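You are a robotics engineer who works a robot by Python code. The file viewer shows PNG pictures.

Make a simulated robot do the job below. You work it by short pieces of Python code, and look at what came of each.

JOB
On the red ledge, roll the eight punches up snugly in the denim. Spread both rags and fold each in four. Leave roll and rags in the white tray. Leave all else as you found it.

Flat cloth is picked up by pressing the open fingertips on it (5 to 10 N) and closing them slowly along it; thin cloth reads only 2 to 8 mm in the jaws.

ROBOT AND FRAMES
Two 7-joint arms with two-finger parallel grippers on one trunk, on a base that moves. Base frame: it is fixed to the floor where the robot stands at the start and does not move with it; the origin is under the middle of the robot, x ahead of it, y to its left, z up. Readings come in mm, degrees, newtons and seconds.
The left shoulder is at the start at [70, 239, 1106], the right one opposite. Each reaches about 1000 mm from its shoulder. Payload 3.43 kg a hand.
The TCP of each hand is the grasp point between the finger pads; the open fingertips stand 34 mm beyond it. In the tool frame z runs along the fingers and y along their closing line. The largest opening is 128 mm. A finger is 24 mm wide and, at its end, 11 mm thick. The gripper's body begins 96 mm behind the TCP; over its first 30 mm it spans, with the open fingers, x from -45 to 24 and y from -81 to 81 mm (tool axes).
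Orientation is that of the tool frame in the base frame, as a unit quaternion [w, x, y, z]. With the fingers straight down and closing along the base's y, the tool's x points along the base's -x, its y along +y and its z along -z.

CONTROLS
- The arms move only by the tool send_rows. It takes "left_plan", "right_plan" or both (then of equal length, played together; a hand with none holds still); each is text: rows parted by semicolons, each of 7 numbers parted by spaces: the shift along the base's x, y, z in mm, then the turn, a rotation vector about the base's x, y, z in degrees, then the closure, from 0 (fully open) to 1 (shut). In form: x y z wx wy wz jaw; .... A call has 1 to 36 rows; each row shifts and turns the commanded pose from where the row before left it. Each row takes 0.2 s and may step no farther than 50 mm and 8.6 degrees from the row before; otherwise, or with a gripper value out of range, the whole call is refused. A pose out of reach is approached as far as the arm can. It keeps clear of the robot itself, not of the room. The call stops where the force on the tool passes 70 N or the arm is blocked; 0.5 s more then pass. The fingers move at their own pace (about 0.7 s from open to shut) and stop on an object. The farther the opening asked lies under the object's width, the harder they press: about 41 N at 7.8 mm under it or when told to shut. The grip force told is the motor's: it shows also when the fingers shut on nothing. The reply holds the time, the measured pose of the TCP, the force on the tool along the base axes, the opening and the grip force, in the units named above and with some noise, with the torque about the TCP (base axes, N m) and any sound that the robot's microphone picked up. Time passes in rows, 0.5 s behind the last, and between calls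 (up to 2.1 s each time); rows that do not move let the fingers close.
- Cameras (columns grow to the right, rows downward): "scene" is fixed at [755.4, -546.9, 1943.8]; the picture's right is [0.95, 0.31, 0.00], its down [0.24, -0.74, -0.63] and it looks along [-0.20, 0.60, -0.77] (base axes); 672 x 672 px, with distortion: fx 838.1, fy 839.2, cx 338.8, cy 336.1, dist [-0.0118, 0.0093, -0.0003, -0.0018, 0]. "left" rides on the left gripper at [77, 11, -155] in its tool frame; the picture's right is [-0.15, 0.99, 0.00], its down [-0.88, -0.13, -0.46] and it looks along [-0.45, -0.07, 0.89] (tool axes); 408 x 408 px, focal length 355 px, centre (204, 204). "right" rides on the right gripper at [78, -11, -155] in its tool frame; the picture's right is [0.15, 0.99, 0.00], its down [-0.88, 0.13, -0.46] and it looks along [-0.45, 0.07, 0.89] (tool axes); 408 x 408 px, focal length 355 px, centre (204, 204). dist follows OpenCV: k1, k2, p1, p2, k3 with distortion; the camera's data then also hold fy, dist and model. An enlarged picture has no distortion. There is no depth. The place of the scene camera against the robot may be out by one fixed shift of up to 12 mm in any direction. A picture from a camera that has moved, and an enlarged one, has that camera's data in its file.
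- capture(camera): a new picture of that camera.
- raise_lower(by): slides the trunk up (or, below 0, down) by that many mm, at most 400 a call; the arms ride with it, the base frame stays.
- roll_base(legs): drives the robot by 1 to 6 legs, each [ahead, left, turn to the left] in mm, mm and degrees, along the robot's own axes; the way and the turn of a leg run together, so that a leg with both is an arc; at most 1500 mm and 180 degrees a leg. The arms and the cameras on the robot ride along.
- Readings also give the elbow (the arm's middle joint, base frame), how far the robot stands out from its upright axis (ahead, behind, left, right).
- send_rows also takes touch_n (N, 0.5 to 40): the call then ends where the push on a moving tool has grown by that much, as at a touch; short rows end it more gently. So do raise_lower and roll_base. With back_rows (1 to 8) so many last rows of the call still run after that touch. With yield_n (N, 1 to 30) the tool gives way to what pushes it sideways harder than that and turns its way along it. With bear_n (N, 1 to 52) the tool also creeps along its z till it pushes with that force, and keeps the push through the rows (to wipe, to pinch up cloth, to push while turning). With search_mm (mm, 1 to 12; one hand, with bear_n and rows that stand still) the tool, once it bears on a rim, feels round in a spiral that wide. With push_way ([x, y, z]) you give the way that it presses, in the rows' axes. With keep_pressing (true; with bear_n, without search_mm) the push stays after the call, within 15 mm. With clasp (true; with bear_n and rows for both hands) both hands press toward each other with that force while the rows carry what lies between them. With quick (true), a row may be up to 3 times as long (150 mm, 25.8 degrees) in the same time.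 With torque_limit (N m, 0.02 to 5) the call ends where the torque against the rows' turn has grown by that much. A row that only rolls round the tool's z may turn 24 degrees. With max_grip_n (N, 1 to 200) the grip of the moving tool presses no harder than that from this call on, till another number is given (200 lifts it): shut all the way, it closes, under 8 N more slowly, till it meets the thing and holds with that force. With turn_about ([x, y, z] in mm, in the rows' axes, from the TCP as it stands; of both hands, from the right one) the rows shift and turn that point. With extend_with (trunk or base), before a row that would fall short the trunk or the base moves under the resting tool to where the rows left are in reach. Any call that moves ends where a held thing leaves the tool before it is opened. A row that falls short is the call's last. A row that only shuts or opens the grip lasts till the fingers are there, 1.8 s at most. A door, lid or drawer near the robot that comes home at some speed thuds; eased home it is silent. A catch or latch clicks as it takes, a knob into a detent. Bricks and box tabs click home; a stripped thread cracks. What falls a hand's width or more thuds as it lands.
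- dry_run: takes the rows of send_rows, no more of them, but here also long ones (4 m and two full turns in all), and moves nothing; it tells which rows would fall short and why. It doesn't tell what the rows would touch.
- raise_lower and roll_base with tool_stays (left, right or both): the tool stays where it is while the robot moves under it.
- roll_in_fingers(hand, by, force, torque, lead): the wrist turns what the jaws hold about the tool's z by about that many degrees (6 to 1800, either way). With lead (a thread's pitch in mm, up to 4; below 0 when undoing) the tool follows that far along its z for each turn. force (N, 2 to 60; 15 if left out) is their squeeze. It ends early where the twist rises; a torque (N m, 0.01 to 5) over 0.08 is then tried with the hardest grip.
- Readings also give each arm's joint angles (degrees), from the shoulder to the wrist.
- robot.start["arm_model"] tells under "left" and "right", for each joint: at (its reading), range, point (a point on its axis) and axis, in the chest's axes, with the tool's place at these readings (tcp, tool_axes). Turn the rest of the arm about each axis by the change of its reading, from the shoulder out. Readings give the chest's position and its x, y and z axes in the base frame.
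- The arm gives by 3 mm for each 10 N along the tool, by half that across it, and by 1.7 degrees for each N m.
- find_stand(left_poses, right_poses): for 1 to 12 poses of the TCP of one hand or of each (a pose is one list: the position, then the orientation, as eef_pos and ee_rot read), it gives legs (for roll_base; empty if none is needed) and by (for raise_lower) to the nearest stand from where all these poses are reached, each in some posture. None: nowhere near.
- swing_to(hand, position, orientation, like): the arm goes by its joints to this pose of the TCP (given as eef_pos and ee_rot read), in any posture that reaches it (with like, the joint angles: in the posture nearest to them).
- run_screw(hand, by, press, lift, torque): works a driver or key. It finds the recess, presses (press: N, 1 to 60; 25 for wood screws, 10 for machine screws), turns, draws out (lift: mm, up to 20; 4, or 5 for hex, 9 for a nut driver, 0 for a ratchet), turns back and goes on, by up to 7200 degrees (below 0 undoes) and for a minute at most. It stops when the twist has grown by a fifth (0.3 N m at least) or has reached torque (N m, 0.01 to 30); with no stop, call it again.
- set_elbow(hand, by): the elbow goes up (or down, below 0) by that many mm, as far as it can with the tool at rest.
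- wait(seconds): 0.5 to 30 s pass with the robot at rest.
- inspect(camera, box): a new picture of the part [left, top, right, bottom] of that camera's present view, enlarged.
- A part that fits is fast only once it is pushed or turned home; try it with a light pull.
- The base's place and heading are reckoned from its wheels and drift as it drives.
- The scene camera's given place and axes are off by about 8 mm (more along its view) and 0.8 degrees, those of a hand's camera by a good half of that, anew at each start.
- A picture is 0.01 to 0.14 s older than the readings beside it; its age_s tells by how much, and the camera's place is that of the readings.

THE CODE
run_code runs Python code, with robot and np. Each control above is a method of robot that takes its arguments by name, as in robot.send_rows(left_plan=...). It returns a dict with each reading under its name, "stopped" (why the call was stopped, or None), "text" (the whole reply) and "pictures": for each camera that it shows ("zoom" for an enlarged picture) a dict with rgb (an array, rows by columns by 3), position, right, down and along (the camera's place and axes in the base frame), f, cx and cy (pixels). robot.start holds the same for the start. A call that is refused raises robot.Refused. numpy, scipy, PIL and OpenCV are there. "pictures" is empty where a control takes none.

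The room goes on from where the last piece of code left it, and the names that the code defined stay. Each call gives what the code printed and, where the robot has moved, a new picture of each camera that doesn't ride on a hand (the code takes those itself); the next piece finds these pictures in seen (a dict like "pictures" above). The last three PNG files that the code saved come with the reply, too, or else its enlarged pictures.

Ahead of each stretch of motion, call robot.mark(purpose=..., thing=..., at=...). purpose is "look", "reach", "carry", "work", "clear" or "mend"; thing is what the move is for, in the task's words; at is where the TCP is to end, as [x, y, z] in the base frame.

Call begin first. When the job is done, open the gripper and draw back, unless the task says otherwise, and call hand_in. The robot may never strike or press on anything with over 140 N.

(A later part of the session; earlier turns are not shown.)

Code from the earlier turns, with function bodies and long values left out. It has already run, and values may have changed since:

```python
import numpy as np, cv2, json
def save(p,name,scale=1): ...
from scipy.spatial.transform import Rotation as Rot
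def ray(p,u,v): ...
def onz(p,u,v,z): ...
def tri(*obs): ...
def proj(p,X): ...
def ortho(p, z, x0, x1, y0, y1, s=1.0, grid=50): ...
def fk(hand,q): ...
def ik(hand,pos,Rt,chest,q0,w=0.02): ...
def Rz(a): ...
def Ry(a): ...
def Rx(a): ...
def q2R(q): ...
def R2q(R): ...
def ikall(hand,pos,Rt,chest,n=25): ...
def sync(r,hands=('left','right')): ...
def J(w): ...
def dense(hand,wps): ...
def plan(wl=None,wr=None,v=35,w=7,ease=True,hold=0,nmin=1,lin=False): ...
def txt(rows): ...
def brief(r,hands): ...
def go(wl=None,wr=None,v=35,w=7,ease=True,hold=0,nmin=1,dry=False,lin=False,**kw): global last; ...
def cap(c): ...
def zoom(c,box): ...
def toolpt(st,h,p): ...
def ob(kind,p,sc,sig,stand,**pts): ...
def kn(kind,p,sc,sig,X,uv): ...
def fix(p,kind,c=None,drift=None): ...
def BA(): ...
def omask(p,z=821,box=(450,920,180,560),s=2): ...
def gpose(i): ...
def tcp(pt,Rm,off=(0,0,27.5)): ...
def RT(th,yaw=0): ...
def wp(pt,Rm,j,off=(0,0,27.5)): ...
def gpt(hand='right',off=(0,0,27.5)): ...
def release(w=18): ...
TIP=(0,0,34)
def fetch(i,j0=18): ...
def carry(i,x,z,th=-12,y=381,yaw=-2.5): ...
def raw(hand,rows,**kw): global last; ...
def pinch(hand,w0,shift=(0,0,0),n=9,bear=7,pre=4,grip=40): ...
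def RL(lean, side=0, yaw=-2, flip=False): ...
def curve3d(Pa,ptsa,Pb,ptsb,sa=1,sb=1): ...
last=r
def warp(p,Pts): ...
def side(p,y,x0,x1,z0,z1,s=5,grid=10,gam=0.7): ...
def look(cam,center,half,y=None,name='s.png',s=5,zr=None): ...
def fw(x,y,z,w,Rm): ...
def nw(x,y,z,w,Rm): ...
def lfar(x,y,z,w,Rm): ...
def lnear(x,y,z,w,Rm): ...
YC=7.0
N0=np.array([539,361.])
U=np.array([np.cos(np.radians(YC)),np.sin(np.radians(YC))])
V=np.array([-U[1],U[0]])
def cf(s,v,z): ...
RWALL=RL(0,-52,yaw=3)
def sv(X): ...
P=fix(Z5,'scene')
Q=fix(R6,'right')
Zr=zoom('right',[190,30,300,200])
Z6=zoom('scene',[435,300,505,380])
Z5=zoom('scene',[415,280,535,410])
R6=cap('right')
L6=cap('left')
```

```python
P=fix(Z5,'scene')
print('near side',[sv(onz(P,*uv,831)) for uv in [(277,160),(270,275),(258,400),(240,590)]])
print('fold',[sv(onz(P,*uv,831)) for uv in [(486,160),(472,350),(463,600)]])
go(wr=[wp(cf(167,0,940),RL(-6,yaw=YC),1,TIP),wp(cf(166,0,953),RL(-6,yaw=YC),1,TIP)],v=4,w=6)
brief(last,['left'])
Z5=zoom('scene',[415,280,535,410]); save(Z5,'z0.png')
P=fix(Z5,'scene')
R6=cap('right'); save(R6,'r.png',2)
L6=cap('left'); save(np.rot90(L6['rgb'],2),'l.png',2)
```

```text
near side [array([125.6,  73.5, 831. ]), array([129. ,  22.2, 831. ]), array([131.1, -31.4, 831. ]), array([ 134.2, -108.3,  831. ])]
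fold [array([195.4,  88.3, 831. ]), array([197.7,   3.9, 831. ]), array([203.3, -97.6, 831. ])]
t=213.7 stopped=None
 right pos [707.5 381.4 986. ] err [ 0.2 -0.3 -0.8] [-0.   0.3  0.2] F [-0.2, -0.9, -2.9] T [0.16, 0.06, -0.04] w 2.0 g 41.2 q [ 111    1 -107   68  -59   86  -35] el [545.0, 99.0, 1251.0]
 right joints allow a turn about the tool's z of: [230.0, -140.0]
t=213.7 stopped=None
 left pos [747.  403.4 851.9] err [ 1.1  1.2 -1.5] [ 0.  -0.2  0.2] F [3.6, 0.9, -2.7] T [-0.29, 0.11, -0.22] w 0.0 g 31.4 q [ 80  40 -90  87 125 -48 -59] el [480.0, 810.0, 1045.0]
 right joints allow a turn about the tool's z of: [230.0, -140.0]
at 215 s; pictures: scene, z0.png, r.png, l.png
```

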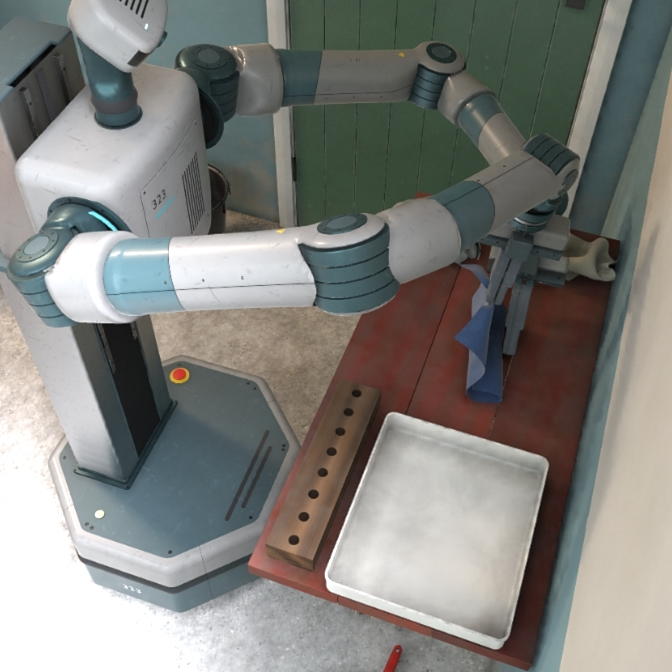

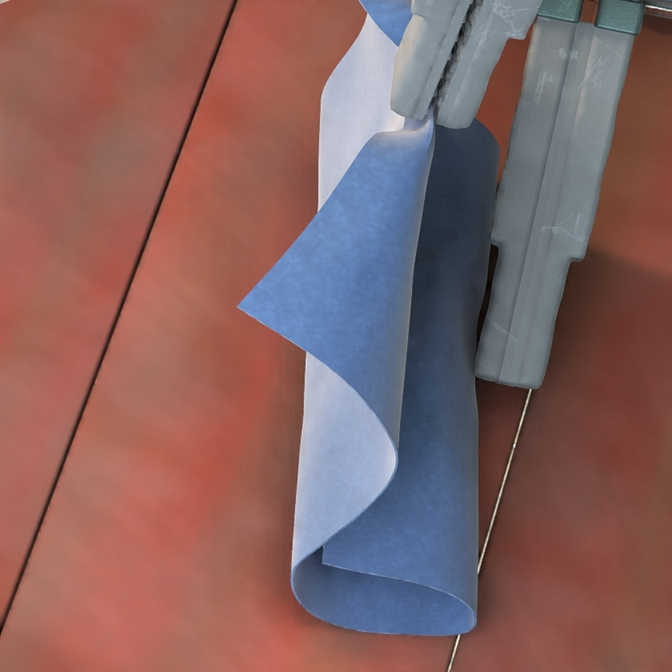

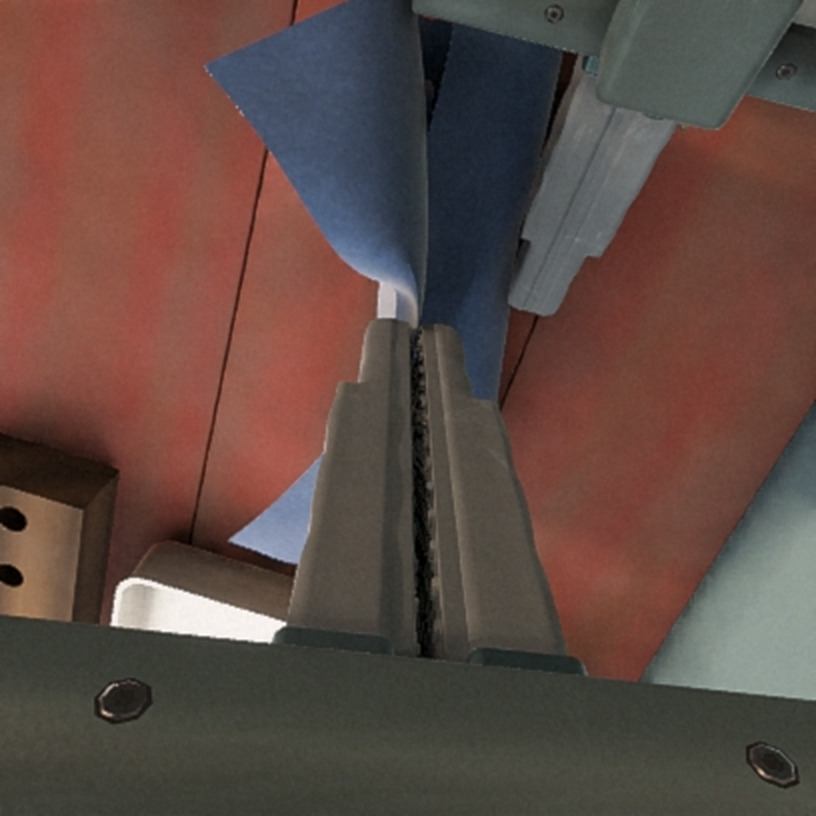

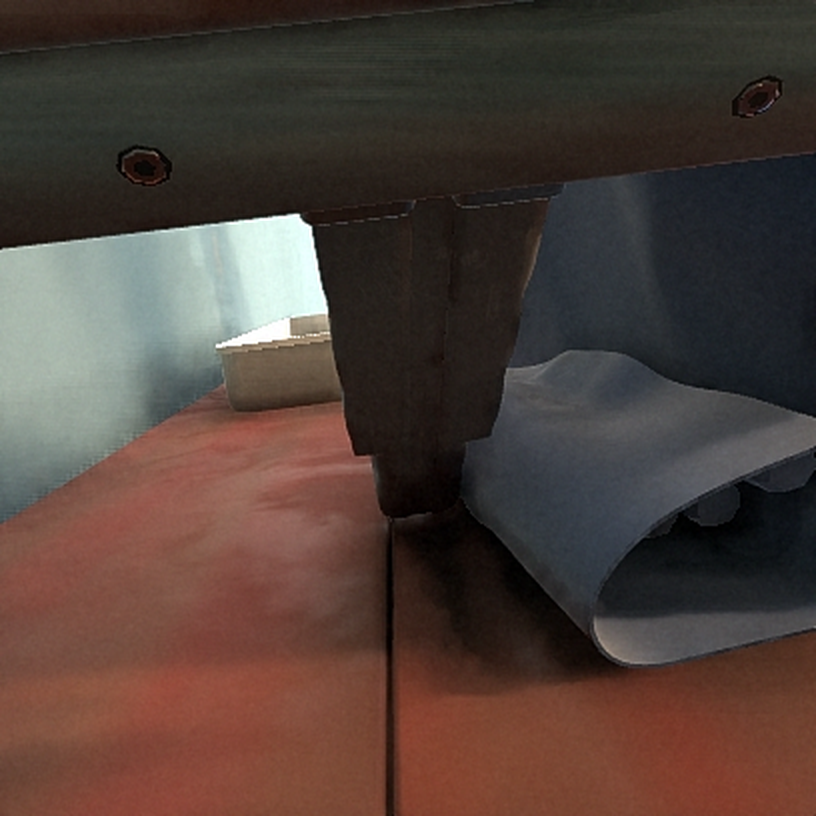

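```python
print('near side',[sv(onz(P,*uv,840)) for uv in [(320,150),(317,210),(305,370),(298,470),(291,580)]])
print('fold',[sv(onz(P,*uv,835)) for uv in [(498,160),(488,280),(476,380),(479,480),(476,600)]])
Zl=fix(zoom('left',[0,55,130,240]),'left'); save(side(Zl,432,660,760,800,890,s=7,gam=0.5),'s.png')
```

```text
near side [array([139.2,  72.9, 840. ]), array([141.,  46., 840.]), array([144.4, -23.2, 840. ]), array([146.6, -64.3, 840. ]), array([ 149.1, -107.8,  840. ])]
fold [array([199.1,  85.5, 835. ]), array([200. ,  31.6, 835. ]), array([199.6, -11.7, 835. ]), array([204. , -52.4, 835. ]), array([206.9, -99.8, 835. ])]
at 215 s; pictures: s.png
```

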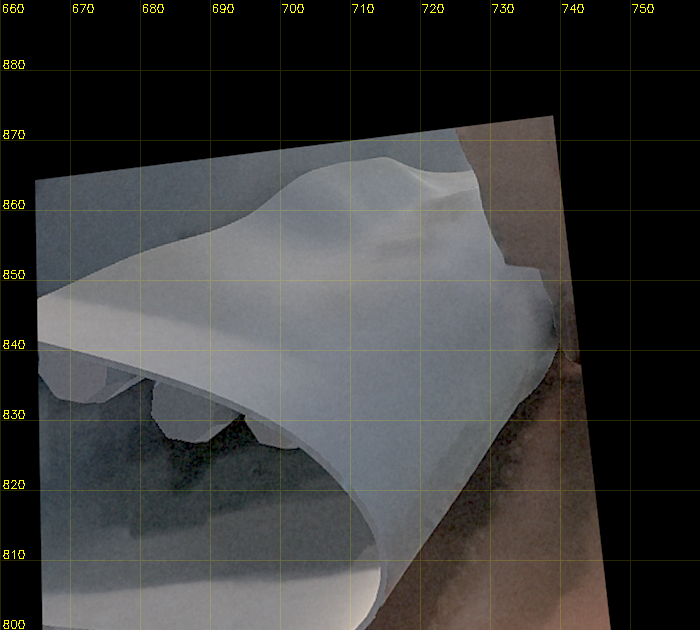

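```python
go(wr=[wp(cf(166,0,968),RL(-6,yaw=YC),1,TIP)],v=3,w=6)
brief(last,['left'])
Z5=zoom('scene',[415,280,535,410]); save(Z5,'z0.png')
P=fix(Z5,'scene')
Zl=fix(zoom('left',[0,55,130,240]),'left'); save(side(Zl,432,660,760,800,890,s=7,gam=0.5),'s.png')
R6=cap('right'); save(R6,'r.png',2)
```

```text
t=216.5 stopped=None
 right pos [ 707.4  381.7 1001.5] err [ 0.1  0.  -0.3] [-0.   0.3  0.2] F [-0.8, -0.7, -3.1] T [0.13, -0.07, -0.04] w 2.0 g 41.0 q [ 112    1 -108   68  -58   87  -36] el [541.0, 102.0, 1262.0]
 right joints allow a turn about the tool's z of: [230.0, -140.0]
t=216.5 stopped=None
 left pos [746.9 403.3 851.8] err [ 1.   1.1 -1.6] [-0.  -0.1  0. ] F [3.3, 0.8, -2.9] T [-0.29, 0.14, -0.24] w 0.0 g 32.0 q [ 80  40 -90  87 125 -48 -59] el [480.0, 810.0, 1045.0]
 right joints allow a turn about the tool's z of: [230.0, -140.0]
at 217 s; pictures: scene, z0.png, s.png, r.png
```

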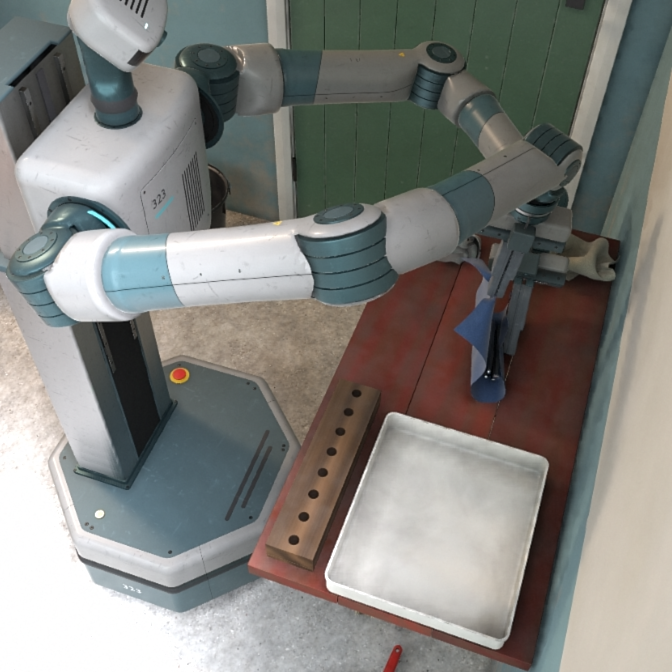

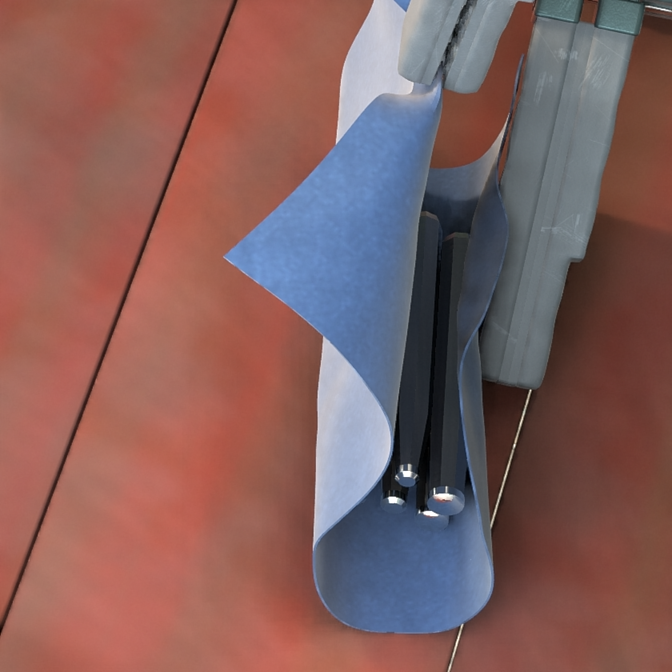

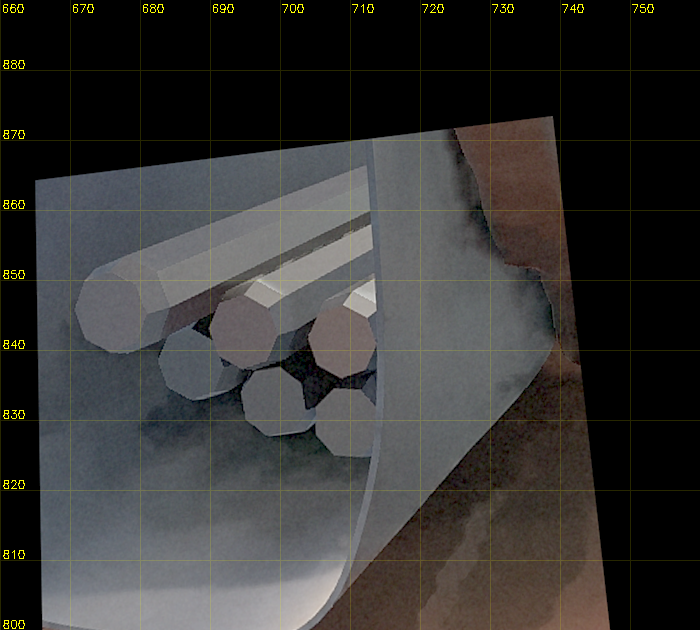

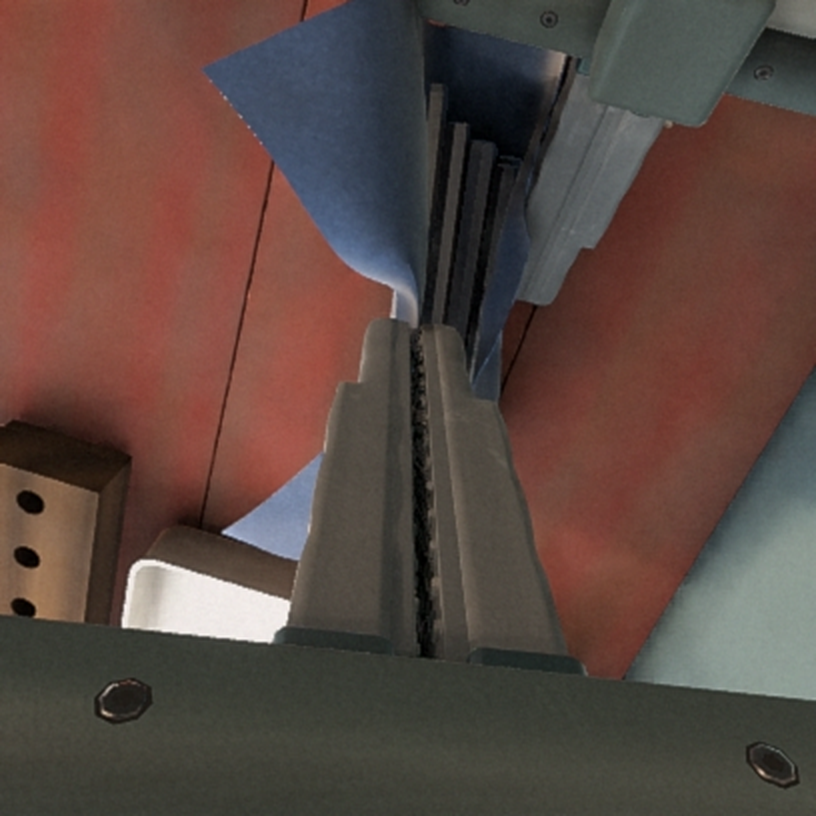

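```python
def Rv_(a): return Rot.from_rotvec(np.radians(-a)*np.r_[V,0]).as_matrix()   # lean toward the robot about the roll's axis
KC=np.array([12,-10,34.])   # the left near finger's lower outer tip corner
k0=gpt('left',KC); print(sv(k0), sv(toolpt(last,'left',KC)))
robot.mark(purpose='work',thing='tip the inner flap over the punches',at=tcp(k0,Rv_(18)@RWALL,KC).tolist())
go(wl=[wp(k0+[0,0,0.5],Rv_(3)@RWALL,1,KC),wp(k0+[0.5,0,2],Rv_(18)@RWALL,1,KC)],wr=[wp(cf(135,0,966.5),RL(2,yaw=YC),1,TIP),wp(cf(115,0,962),RL(8,yaw=YC),1,TIP)],v=8,w=4.5)
Z5=zoom('scene',[415,280,535,410]); save(Z5,'z0.png')
L6=cap('left'); save(np.rot90(L6['rgb'],2),'l.png',2)
R6=cap('right'); save(R6,'r.png',2)
```

```text
[199.   -2.9 823. ] [200.3  -2.  821.4]
t=219.4 stopped=None
 left pos [736.9 402.  856.5] err [ 0.4  1.  -0.9] [-0.2  0.  -0.2] F [3.3, 0.2, -3.3] T [-0.42, 0.11, -0.34] w 0.0 g 32.0 q [ 80  45 -92  99 109 -33 -57] el [461.0, 836.0, 1052.0]
 right pos [648.8 374.3 995.9] err [ 0.4 -0.1  0.2] [-0.   0.4  0.2] F [0.1, -0.7, -2.3] T [0.13, -0.01, 0.0] w 2.0 g 41.1 q [ 120    8 -110   95  -69   72  -16] el [519.0, 53.0, 1310.0]
 left joints allow a turn about the tool's z of: [120.0, -270.0] | right joints allow a turn about the tool's z of: [220.0, -160.0]
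at 220 s; pictures: scene, z0.png, l.png, r.png
```

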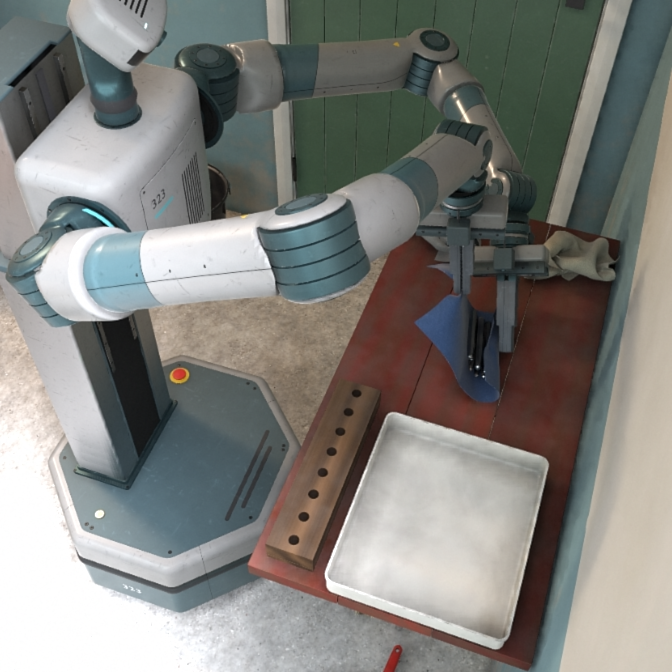

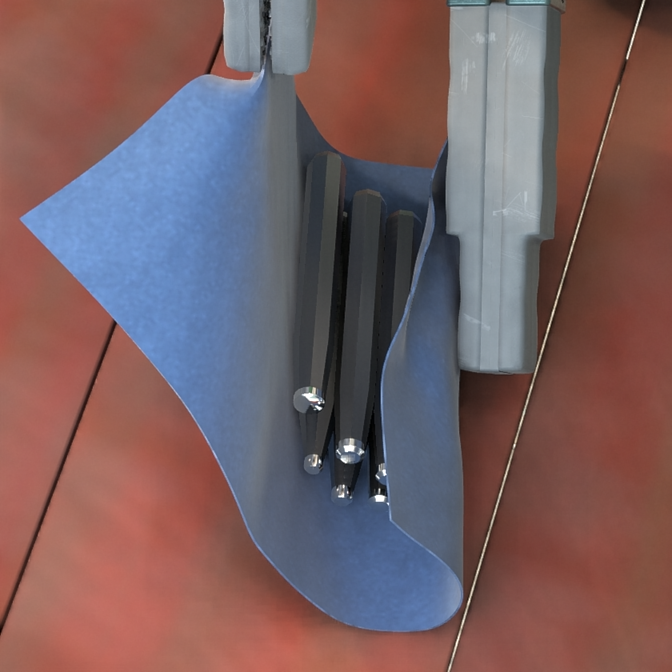

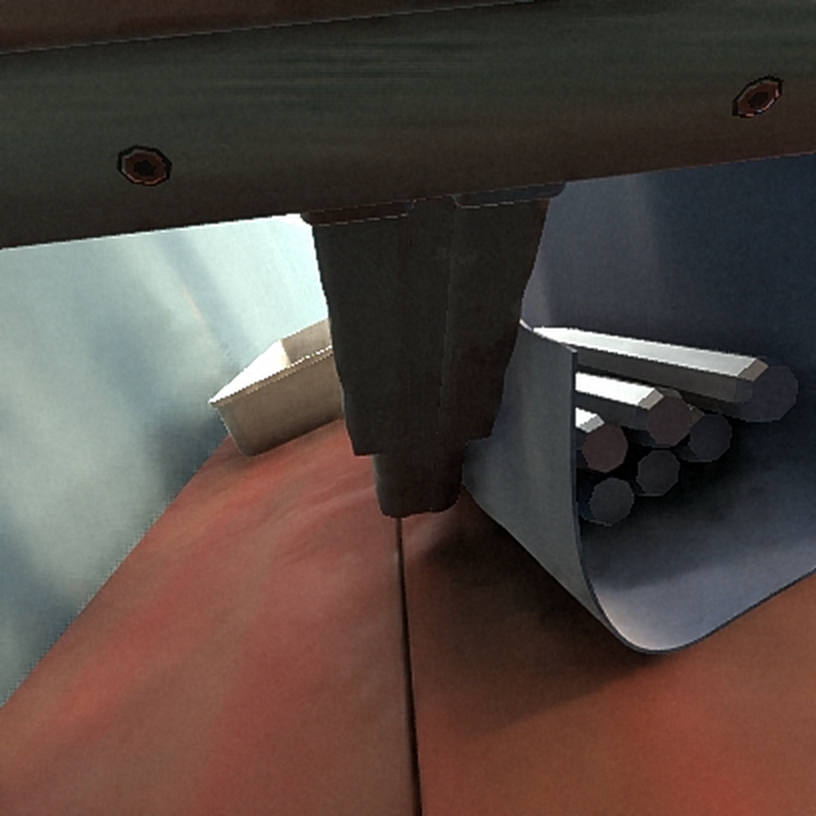

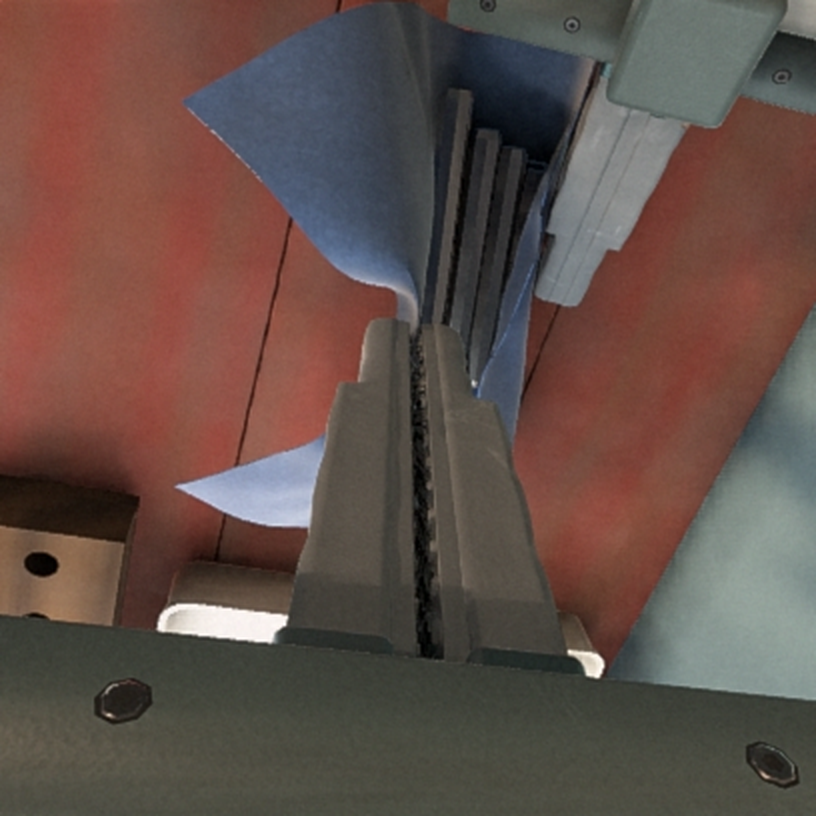

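```python
ps=zoom('scene',[415,280,535,410]); save(ps,'a.png',1.3)
pl_=cap('left'); pr_=cap('right')
im=np.hstack([pl_['rgb'],pr_['rgb']]); save(im,'b.png',2)
save(cap('scene'),'c.png',1.3)
```

```text
at 220 s; pictures: a.png, b.png, c.png
```

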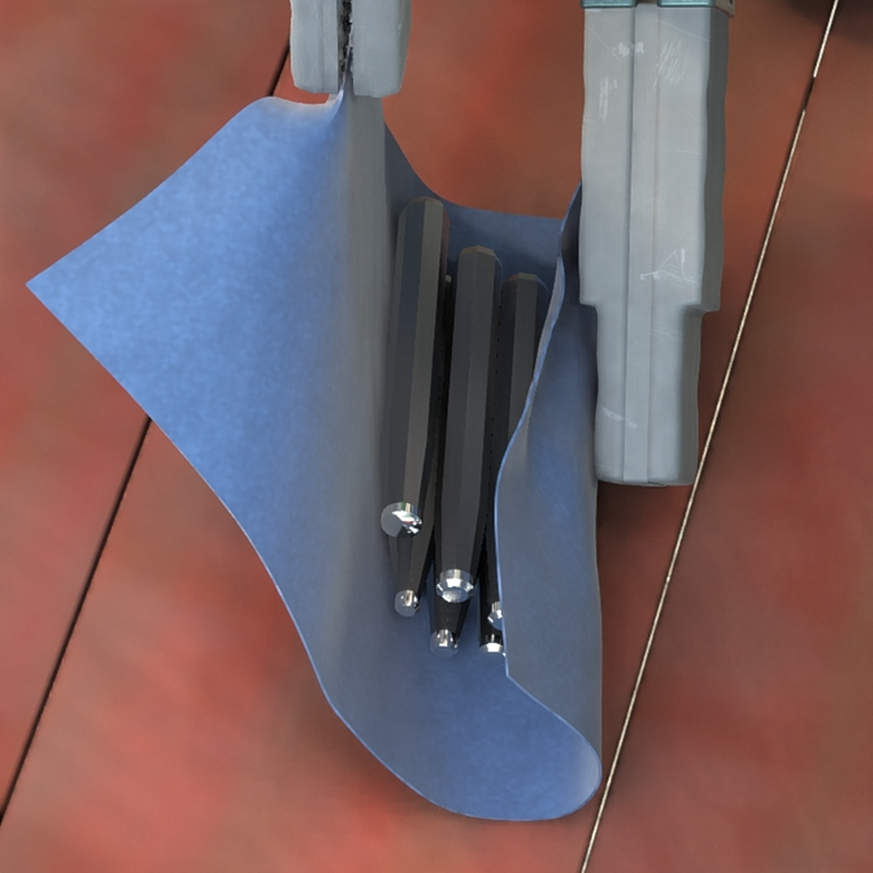

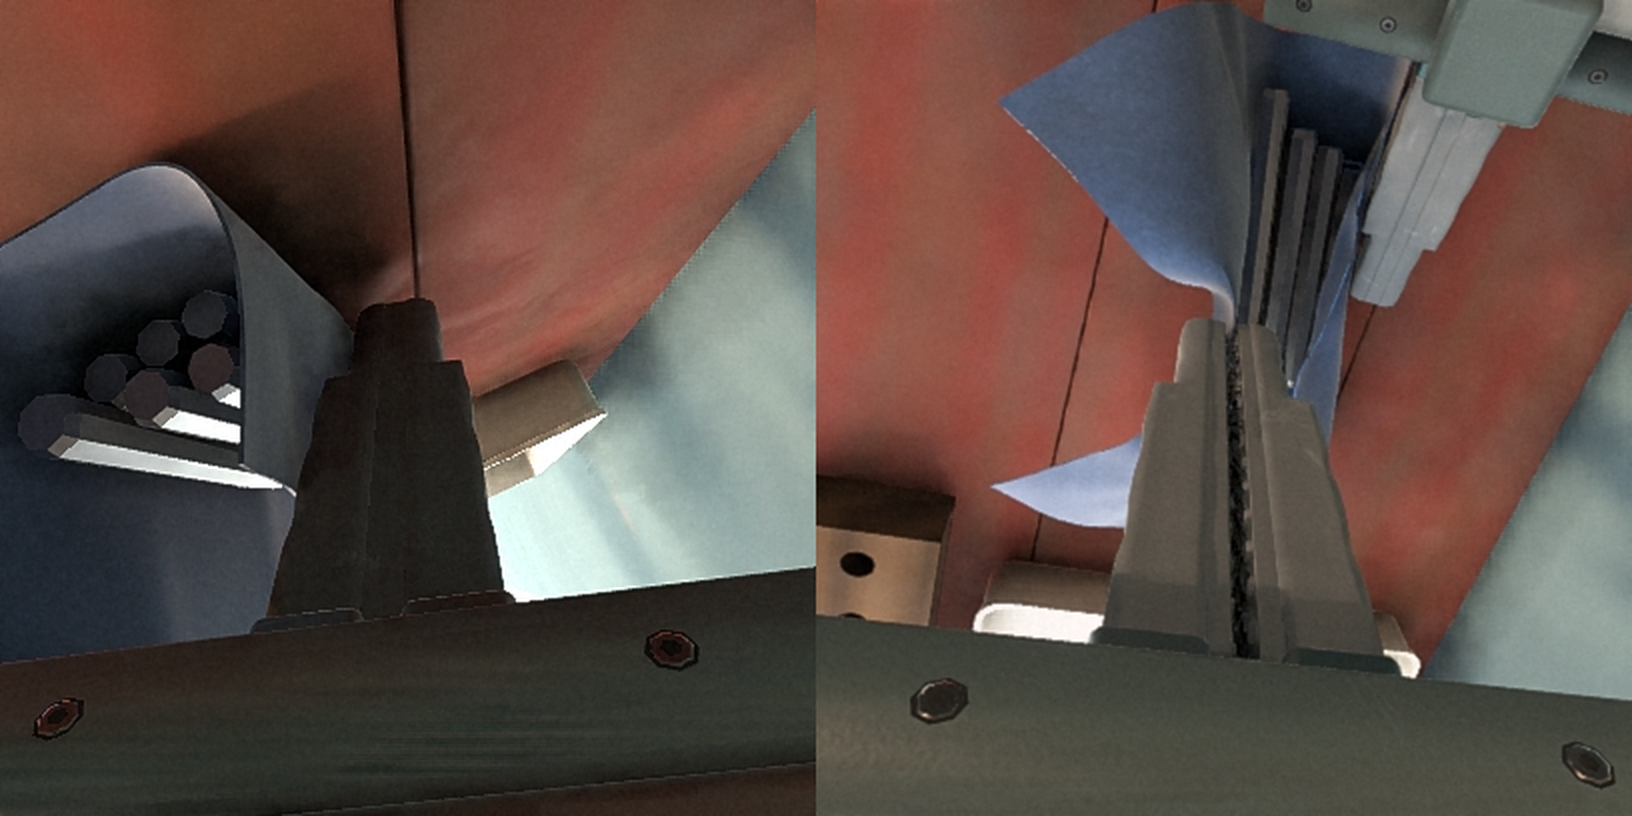

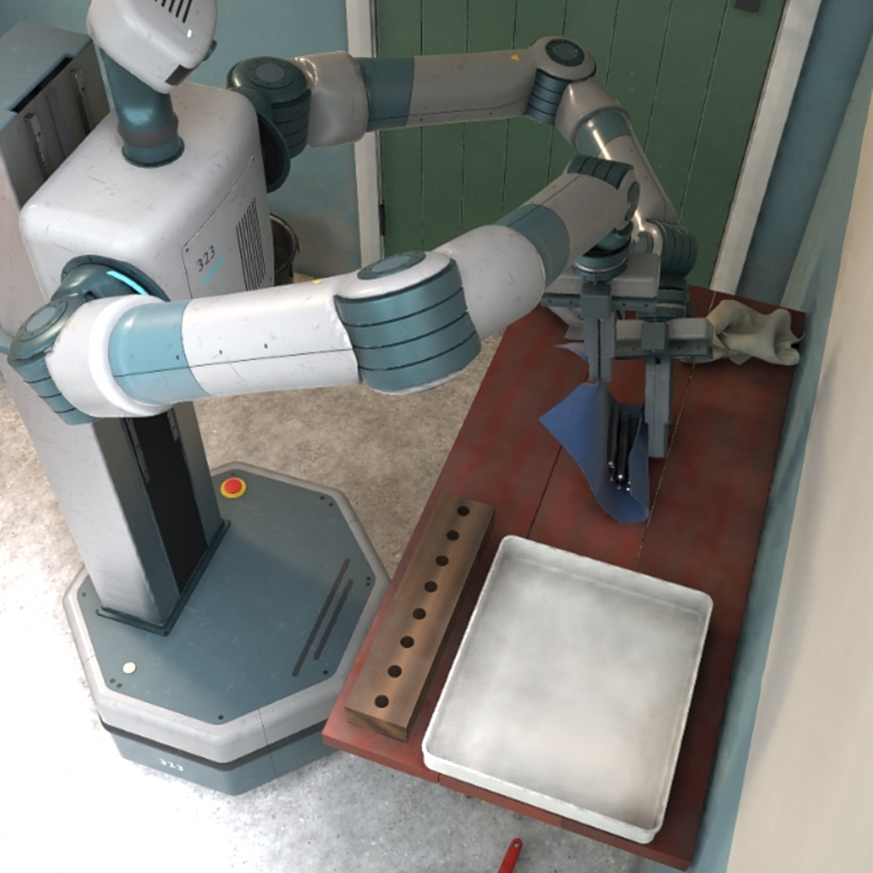

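```python
zs=fix(zoom('scene',[450,300,520,370]),'scene'); save(zs,'a.png',1.3)
zr=fix(zoom('right',[190,10,340,220]),'right'); save(zr,'b.png',1.5)
zl=fix(zoom('left',[0,70,200,270]),'left'); save(zl,'c.png',2)
print(zs['rgb'].shape,zr['rgb'].shape,zl['rgb'].shape)
```

```text
(672, 672, 3) (408, 408, 3) (408, 408, 3)
at 220 s; pictures: a.png, b.png, c.png
```

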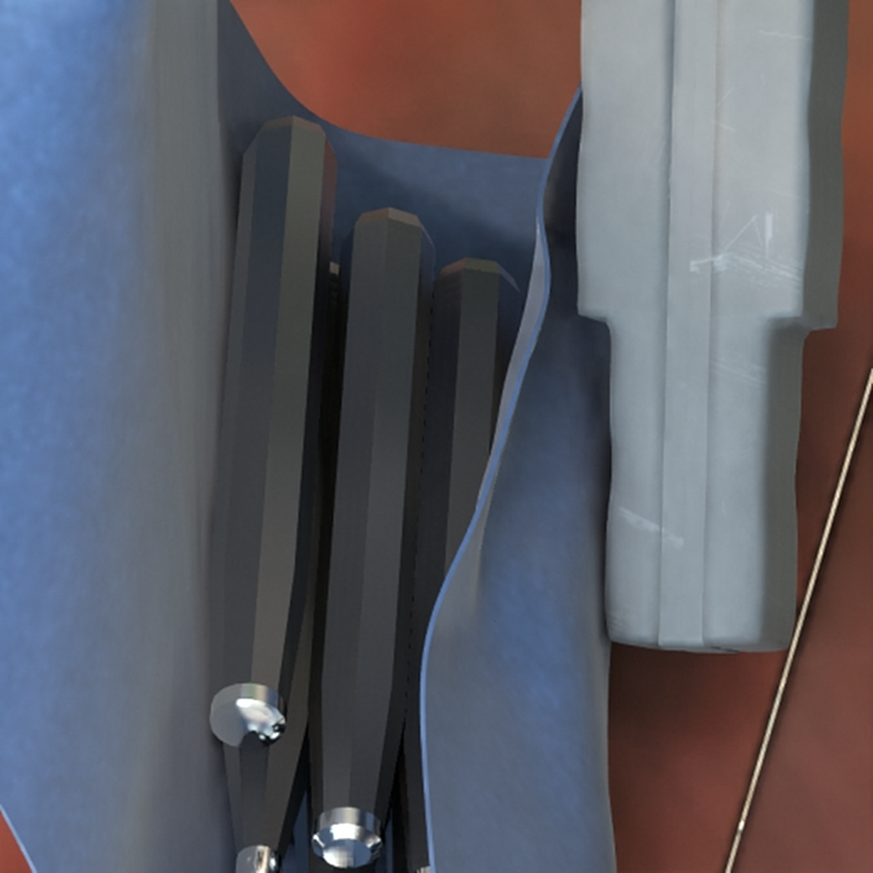

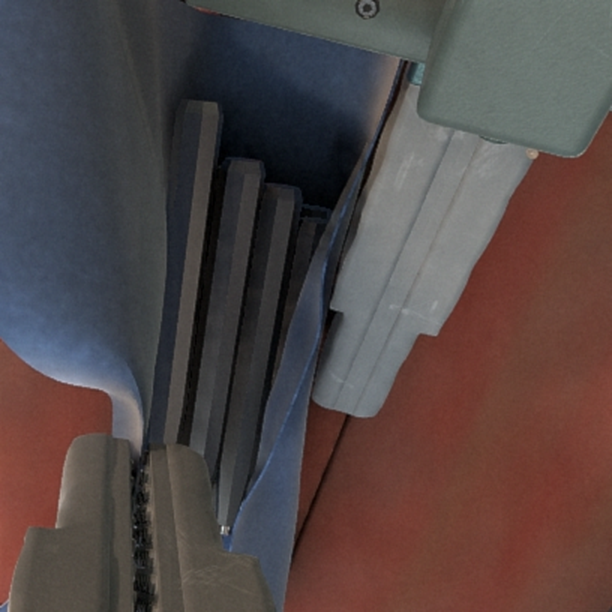

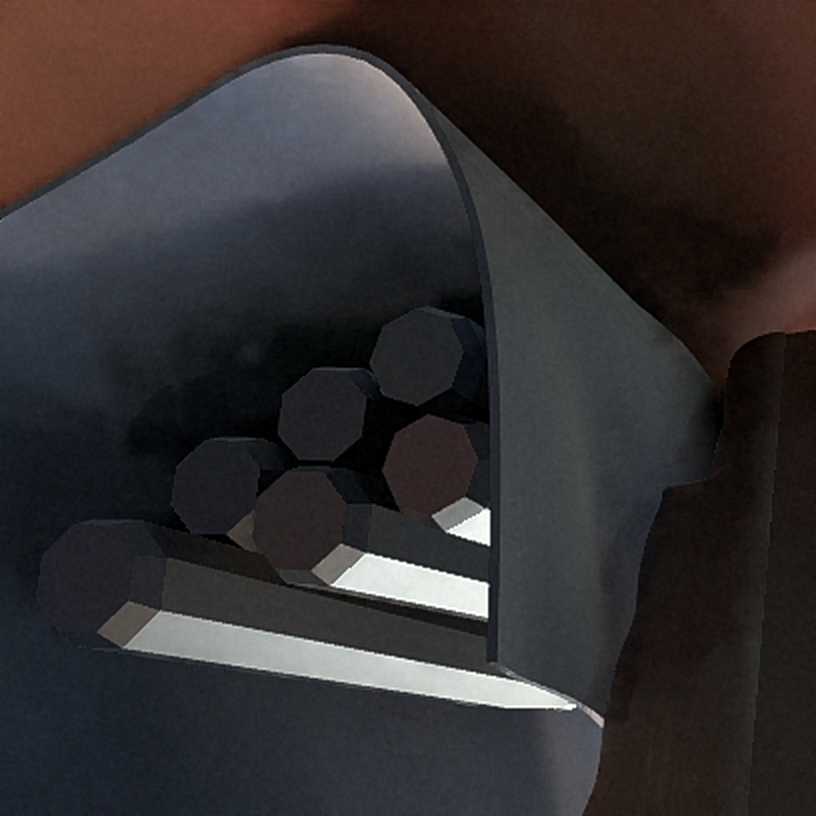

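```python
def c3(Pa,ptsa,Pb,ptsb,sa=1,sb=1):
    ptsb=np.array(ptsb,float)/sb;t=np.linspace(0,len(ptsb)-1,300)
    B=np.array([np.interp(t,range(len(ptsb)),ptsb[:,k]) for k in (0,1)]).T
    for u,v in ptsa:
        c=[tri((Pa,u/sa,v/sa),(Pb,*b)) for b in B]
        o,d=ray(Pa,u/sa,v/sa)
        e=[np.linalg.norm(np.cross(x[0]-o,d)) for x in c];i=int(np.argmin(e));print((u,v),sv(c[i][0]),round(e[i],1),B[i]*sb)
print('scene cam',sv(zs['position']),'right cam',sv(zr['position']),'left cam',sv(zl['position']))
c3(zs,[(580,92),(540,200),(545,290),(510,420),(470,535),(428,640),(425,760)],zr,[(402,62),(365,165),(332,235),(325,320),(295,400),(262,470),(228,545)],1.3,1.5)
# +v corner of flap: left cam (494,663), right cam (402,62)
X,e=tri((zl,494/2,663/2),(zr,402/1.5,62/1.5));print('corner',sv(X),e)
# rod heads
for a,b in [((100,585),(198,104)),((302,525),(243,162)),((430,465),(280,188))]:
    X,e=tri((zl,a[0]/2,a[1]/2),(zr,b[0]/1.5,b[1]/1.5+2));print('head',sv(X),e)
def onv(p,u,v,vv):
    o,d=ray(p,u,v);o2=sv(o);d2=np.array([d[:2]@U,d[:2]@V,d[2]]);return o2+d2*(vv-o2[1])/d2[1]
for a in [(417,357),(323,415),(218,487),(430,465),(302,525)]:
    print(a,onv(zl,a[0]/2,a[1]/2,52))
```

```text
scene cam [ 104.7 -924.1 1943.6] right cam [  77.9   76.9 1142.4] left cam [214.4 183.4 895.8]
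(580, 92) [178.6  55.2 873.7] 0.0 [357.6 180.7]
(540, 200) [174.4  25.9 883.3] 0.0 [326.5 302.1]
(545, 290) [176.9  15.7 876.9] 0.0 [319.3 335.3]
(510, 420) [174.5  -6.3 874.9] 0.0 [290.6 409.4]
(470, 535) [171.3 -25.  872.4] 0.0 [263.4 467. ]
(428, 640) [167.6 -43.4 871.8] 0.0 [238.2 522.4]
(425, 760) [169.8 -54.6 860.9] 0.0 [230.  540.5]
corner [182.1  83.9 871.7] [1.4, 1.4]
head [141.7  64.5 842.9] [0.9, 0.9]
head [156.8  52.  841.7] [0.3, 0.3]
head [169.4  46.5 839.9] [0.3, 0.3]
(417, 357) [174.4  52.  831.4]
(323, 415) [163.3  52.  832.4]
(218, 487) [150.4  52.  834.1]
(430, 465) [171.5  52.  842.3]
(302, 525) [157.2  52.  841.8]
at 220 s; pictures: none, as the robot has not moved
```

```python
def kc(s,z,a,v=-3): return wp(cf(s,v,z),Rv_(a)@RWALL,1,KC)
print(sv(gpt('left',KC)),sv(gpt('right',TIP)))
W=[kc(198.3,830,22),kc(195.5,834.5,25),kc(190,838,26),kc(183.5,841,26)]
go(wl=W,v=5,w=3,dry=True)
robot.mark(purpose='work',thing='denim: fold its edge over the punches',at=[float(x) for x in W[-1][0]])
r=go(wl=W,v=5,w=3,hold=2)
print('right F',r['right_force'], sv(toolpt(r,'left',KC)))
def three(box=(415,280,535,410)):
    global zs,pl_,pr_
    zs=fix(zoom('scene',box),'scene'); save(zs,'a.png',1.3)
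    pl_=fix(cap('left'),'left'); pr_=fix(cap('right'),'right')
    save(np.hstack([(255*(pl_['rgb']/255.)**0.65).astype(np.uint8),pr_['rgb']]),'b.png',2)
three()
```

```text
[199.5  -3.  825. ] [115.  -0. 962.]
7 rows: every row is in reach
t=222.2 stopped=None
 left pos [716.1 399.3 872. ] err [-0.   0.8 -1.3] [-0.   0.1 -0.1] F [3.4, 0.0, -3.1] T [-0.4, -0.05, -0.25] w 0.0 g 31.4 q [ 85  47 -98 108  94 -26 -46] el [451.0, 851.0, 1075.0]
 left joints allow a turn about the tool's z of: [120.0, -270.0]
right F [-0.2, -0.5, -1.8] [183.5  -2.2 839.7]
at 222 s; pictures: scene, a.png, b.png
```

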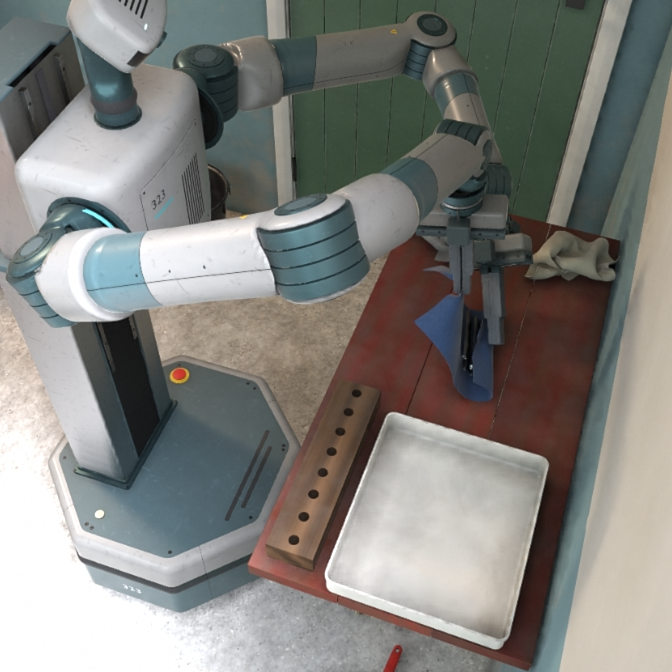

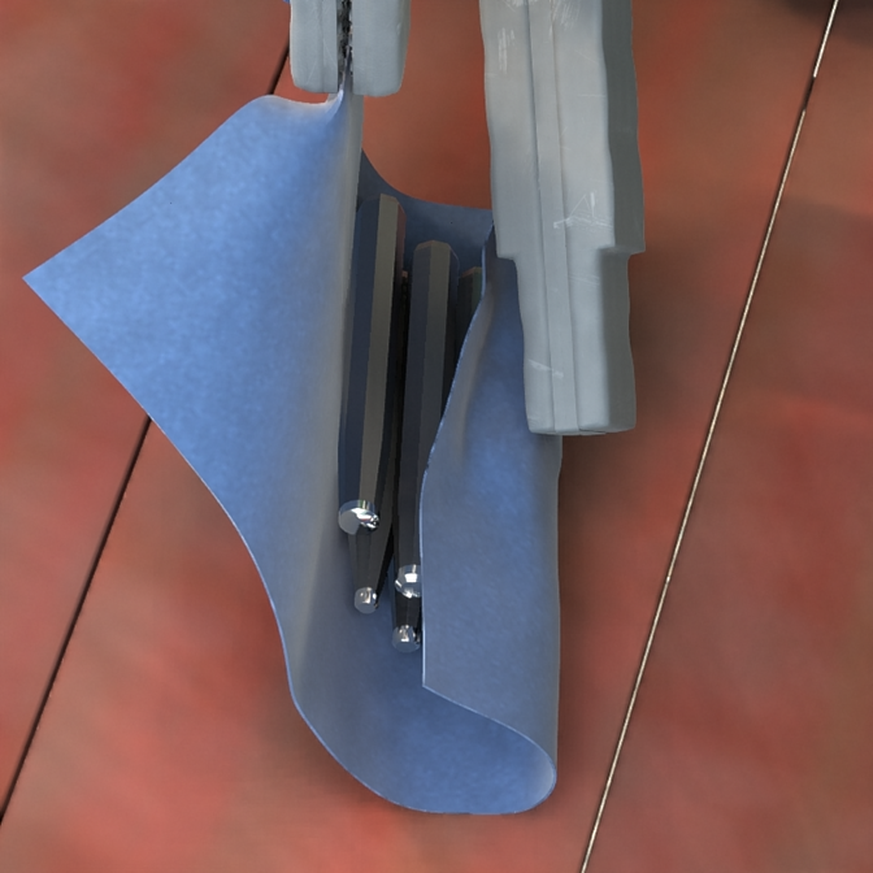

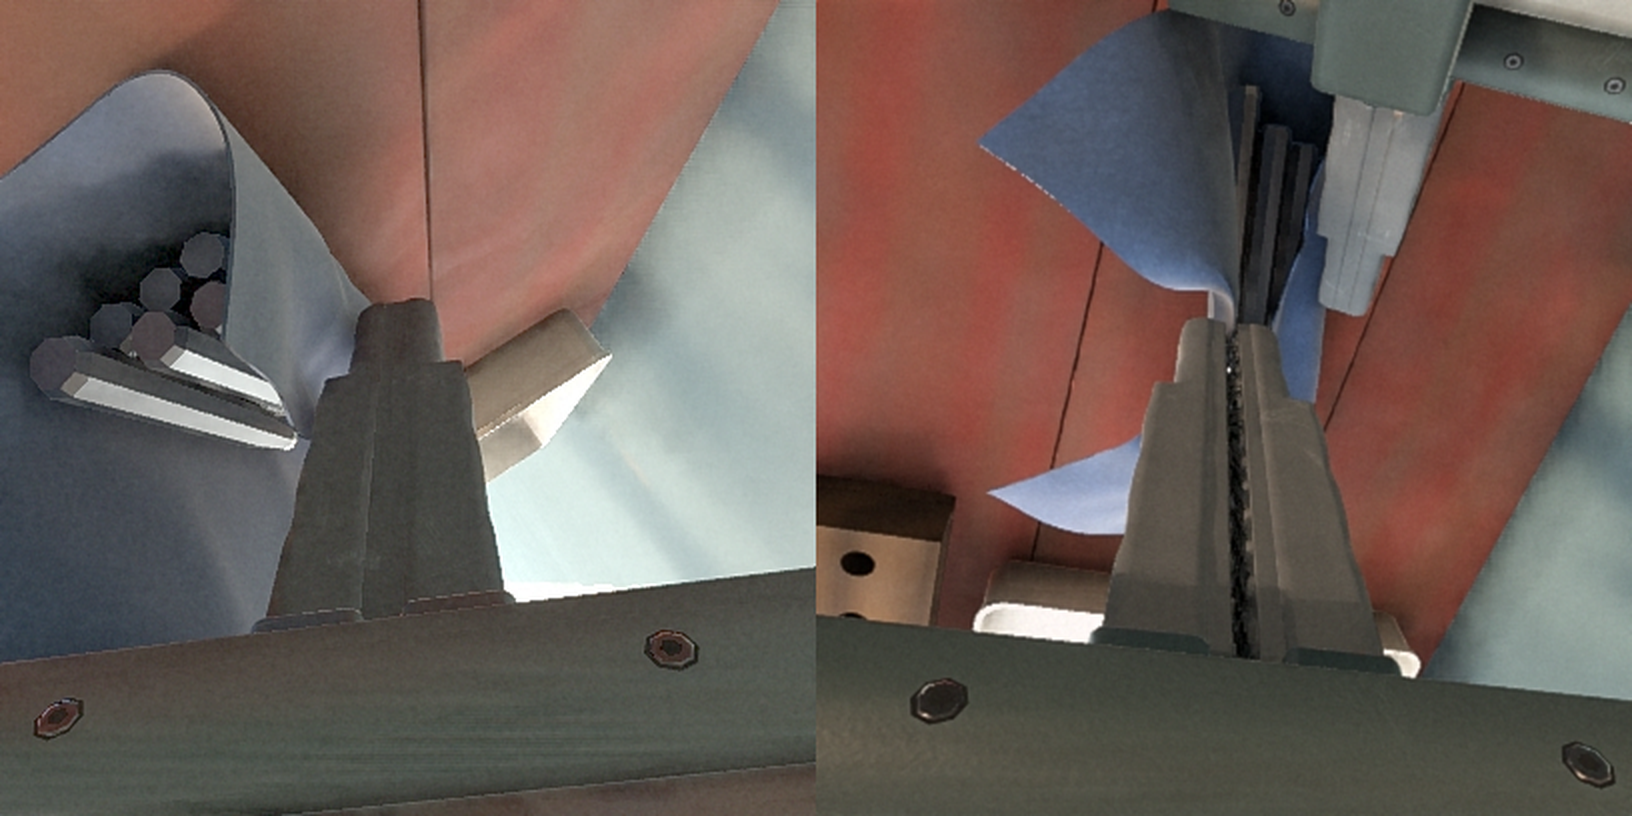

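```python
# front-top rod from its two ends
Xh,e=tri((pl_,60/2,367/2),(pr_,(1247-816)/2,90/2));print('head',sv(Xh),e)
for nm,px,vv in [('top-front tip',(358,517),-43),('bottom tip',(366,598),-55),('2nd top tip',(408,580),-56),('2nd bottom tip',(406,637),-58),('flap corner',(424,686),-100),('loop rear',(556,775),-100),('tail corner',(24,278),-90)]:
    print(nm,onv(zs,px[0]/1.3,px[1]/1.3,vv))
def RS(side_,lean): return Rv_(lean)@RL(0,side_,yaw=3)
def body(p,Rm):
    pts={'cam':[77,11,-155],'b1':[24,-81,-96],'b2':[24,81,-96],'b3':[-45,-81,-96],'b4':[-45,81,-96],'tipup':[-12,-10,34],'wrist':[0,0,-250]}
    return {k:np.round(sv(p+Rm@np.array(v_,float))) for k,v_ in pts.items()}
for sd,ln in [(-52,26),(-62,10),(-66,5)]:
    Rm=RS(sd,ln);p=tcp(cf(172,-3,845),Rm,KC);print(sd,ln,body(p,Rm))
    go(wl=[(p,Rm,1),(p+np.r_[V*130,25],Rm,1)],dry=True)
```

```text
head [131.2  64.6 841.9] [0.4, 0.4]
top-front tip [136.1 -43.  848. ]
bottom tip [141.3 -55.  831.8]
2nd top tip [150.4 -56.  842.9]
2nd bottom tip [152.7 -58.  822.8]
flap corner [ 156.9 -100.   859.4]
loop rear [ 192.1 -100.   833.1]
tail corner [ 50.7 -90.  972.3]
-52 26 {'cam': array([174., 184., 919.]), 'b1': array([ 84., 112., 881.]), 'b2': array([230., 100., 952.]), 'b3': array([ 58.,  69., 928.]), 'b4': array([203.,  58., 999.]), 'tipup': array([163., -18., 862.]), 'wrist': array([ 114.,  212., 1022.])}
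6 rows: every row is in reach
-62 10 {'cam': array([201., 192., 882.]), 'b1': array([102., 122., 884.]), 'b2': array([261., 111., 912.]), 'b3': array([ 89.,  90., 943.]), 'b4': array([248.,  78., 971.]), 'tipup': array([168., -14., 866.]), 'wrist': array([174., 241., 991.])}
9 rows: every row is in reach
-66 5 {'cam': array([205., 194., 865.]), 'b1': array([106., 125., 881.]), 'b2': array([267., 114., 895.]), 'b3': array([ 99.,  97., 944.]), 'b4': array([260.,  86., 958.]), 'tipup': array([169., -13., 867.]), 'wrist': array([189., 250., 973.])}
9 rows: every row is in reach
at 222 s; pictures: scene
```

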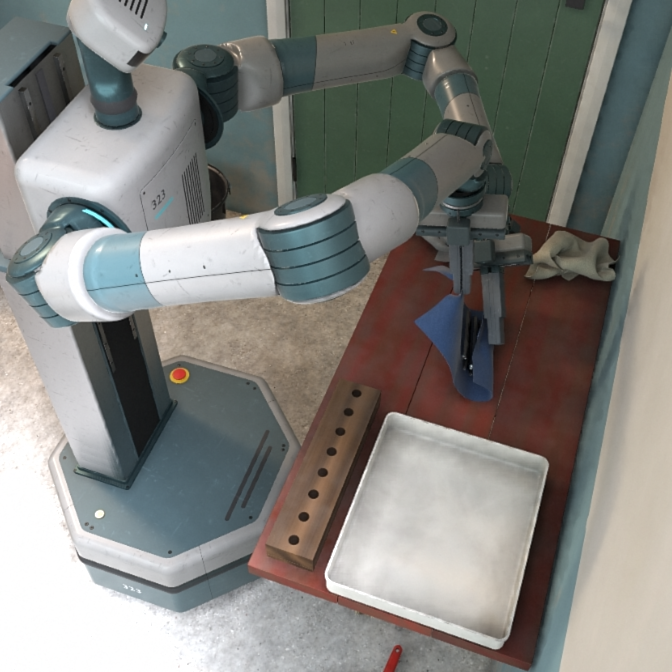

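```python
def kk(s,z,sd,ln,v=-3): return wp(cf(s,v,z),RS(sd,ln),1,KC)
def inv(th,C=(134,845),l0=118.3,th0=84.4,R=7.5):
    t=np.radians(th);l=l0-R*np.radians(th-th0)
    return C[0]-R*np.sin(t)-l*np.cos(t),C[1]-R*np.cos(t)+l*np.sin(t)
def rt(s,z,lean=8,v=0,sd=0,j=1): return wp(cf(s,v,z),RL(lean,sd,yaw=7),j,TIP)
WL=[kk(183.3,844.5,-54,23),kk(180,847,-57,19),kk(175.5,847,-60,14),kk(171,845.5,-63,10)]
WR=[rt(*inv(t),lean=l) for t,l in [(89,7),(94,5),(98,3),(102,2)]]
print([np.round(inv(t),1) for t in (84.4,89,102)])
robot.mark(purpose='work',thing='denim: pin its edge on the punches',at=[float(x) for x in WL[-1][0]])
r=go(wl=WL,wr=WR,v=8,w=3,hold=2)
print(sv(toolpt(r,'left',KC)))
three()
```

```text
[array([115., 962.]), array([124.4, 962.5]), array([150.8, 960. ])]
t=224.7 stopped=None
 left pos [712.9 404.2 873.6] err [-0.2  0.6  0.3] [-0.2  0.1  0.1] F [3.2, -0.1, 0.6] T [-0.43, 0.0, -0.28] w 0.0 g 32.0 q [ 73  47 -84  98 127 -37 -70] el [441.0, 849.0, 1018.0]
 right pos [687.6 378.7 994.1] err [ 0.1 -0.5  0.1] [-0.1 -0.1  0.1] F [-0.4, -0.3, -2.0] T [0.05, 0.05, -0.01] w 2.0 g 41.1 q [ 116    5 -109   82  -64   77  -27] el [531.0, 74.0, 1285.0]
 left joints allow a turn about the tool's z of: [110.0, -270.0] | right joints allow a turn about the tool's z of: [220.0, -150.0]
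[170.9  -2.5 845.9]
at 226 s; pictures: scene, a.png, b.png
```

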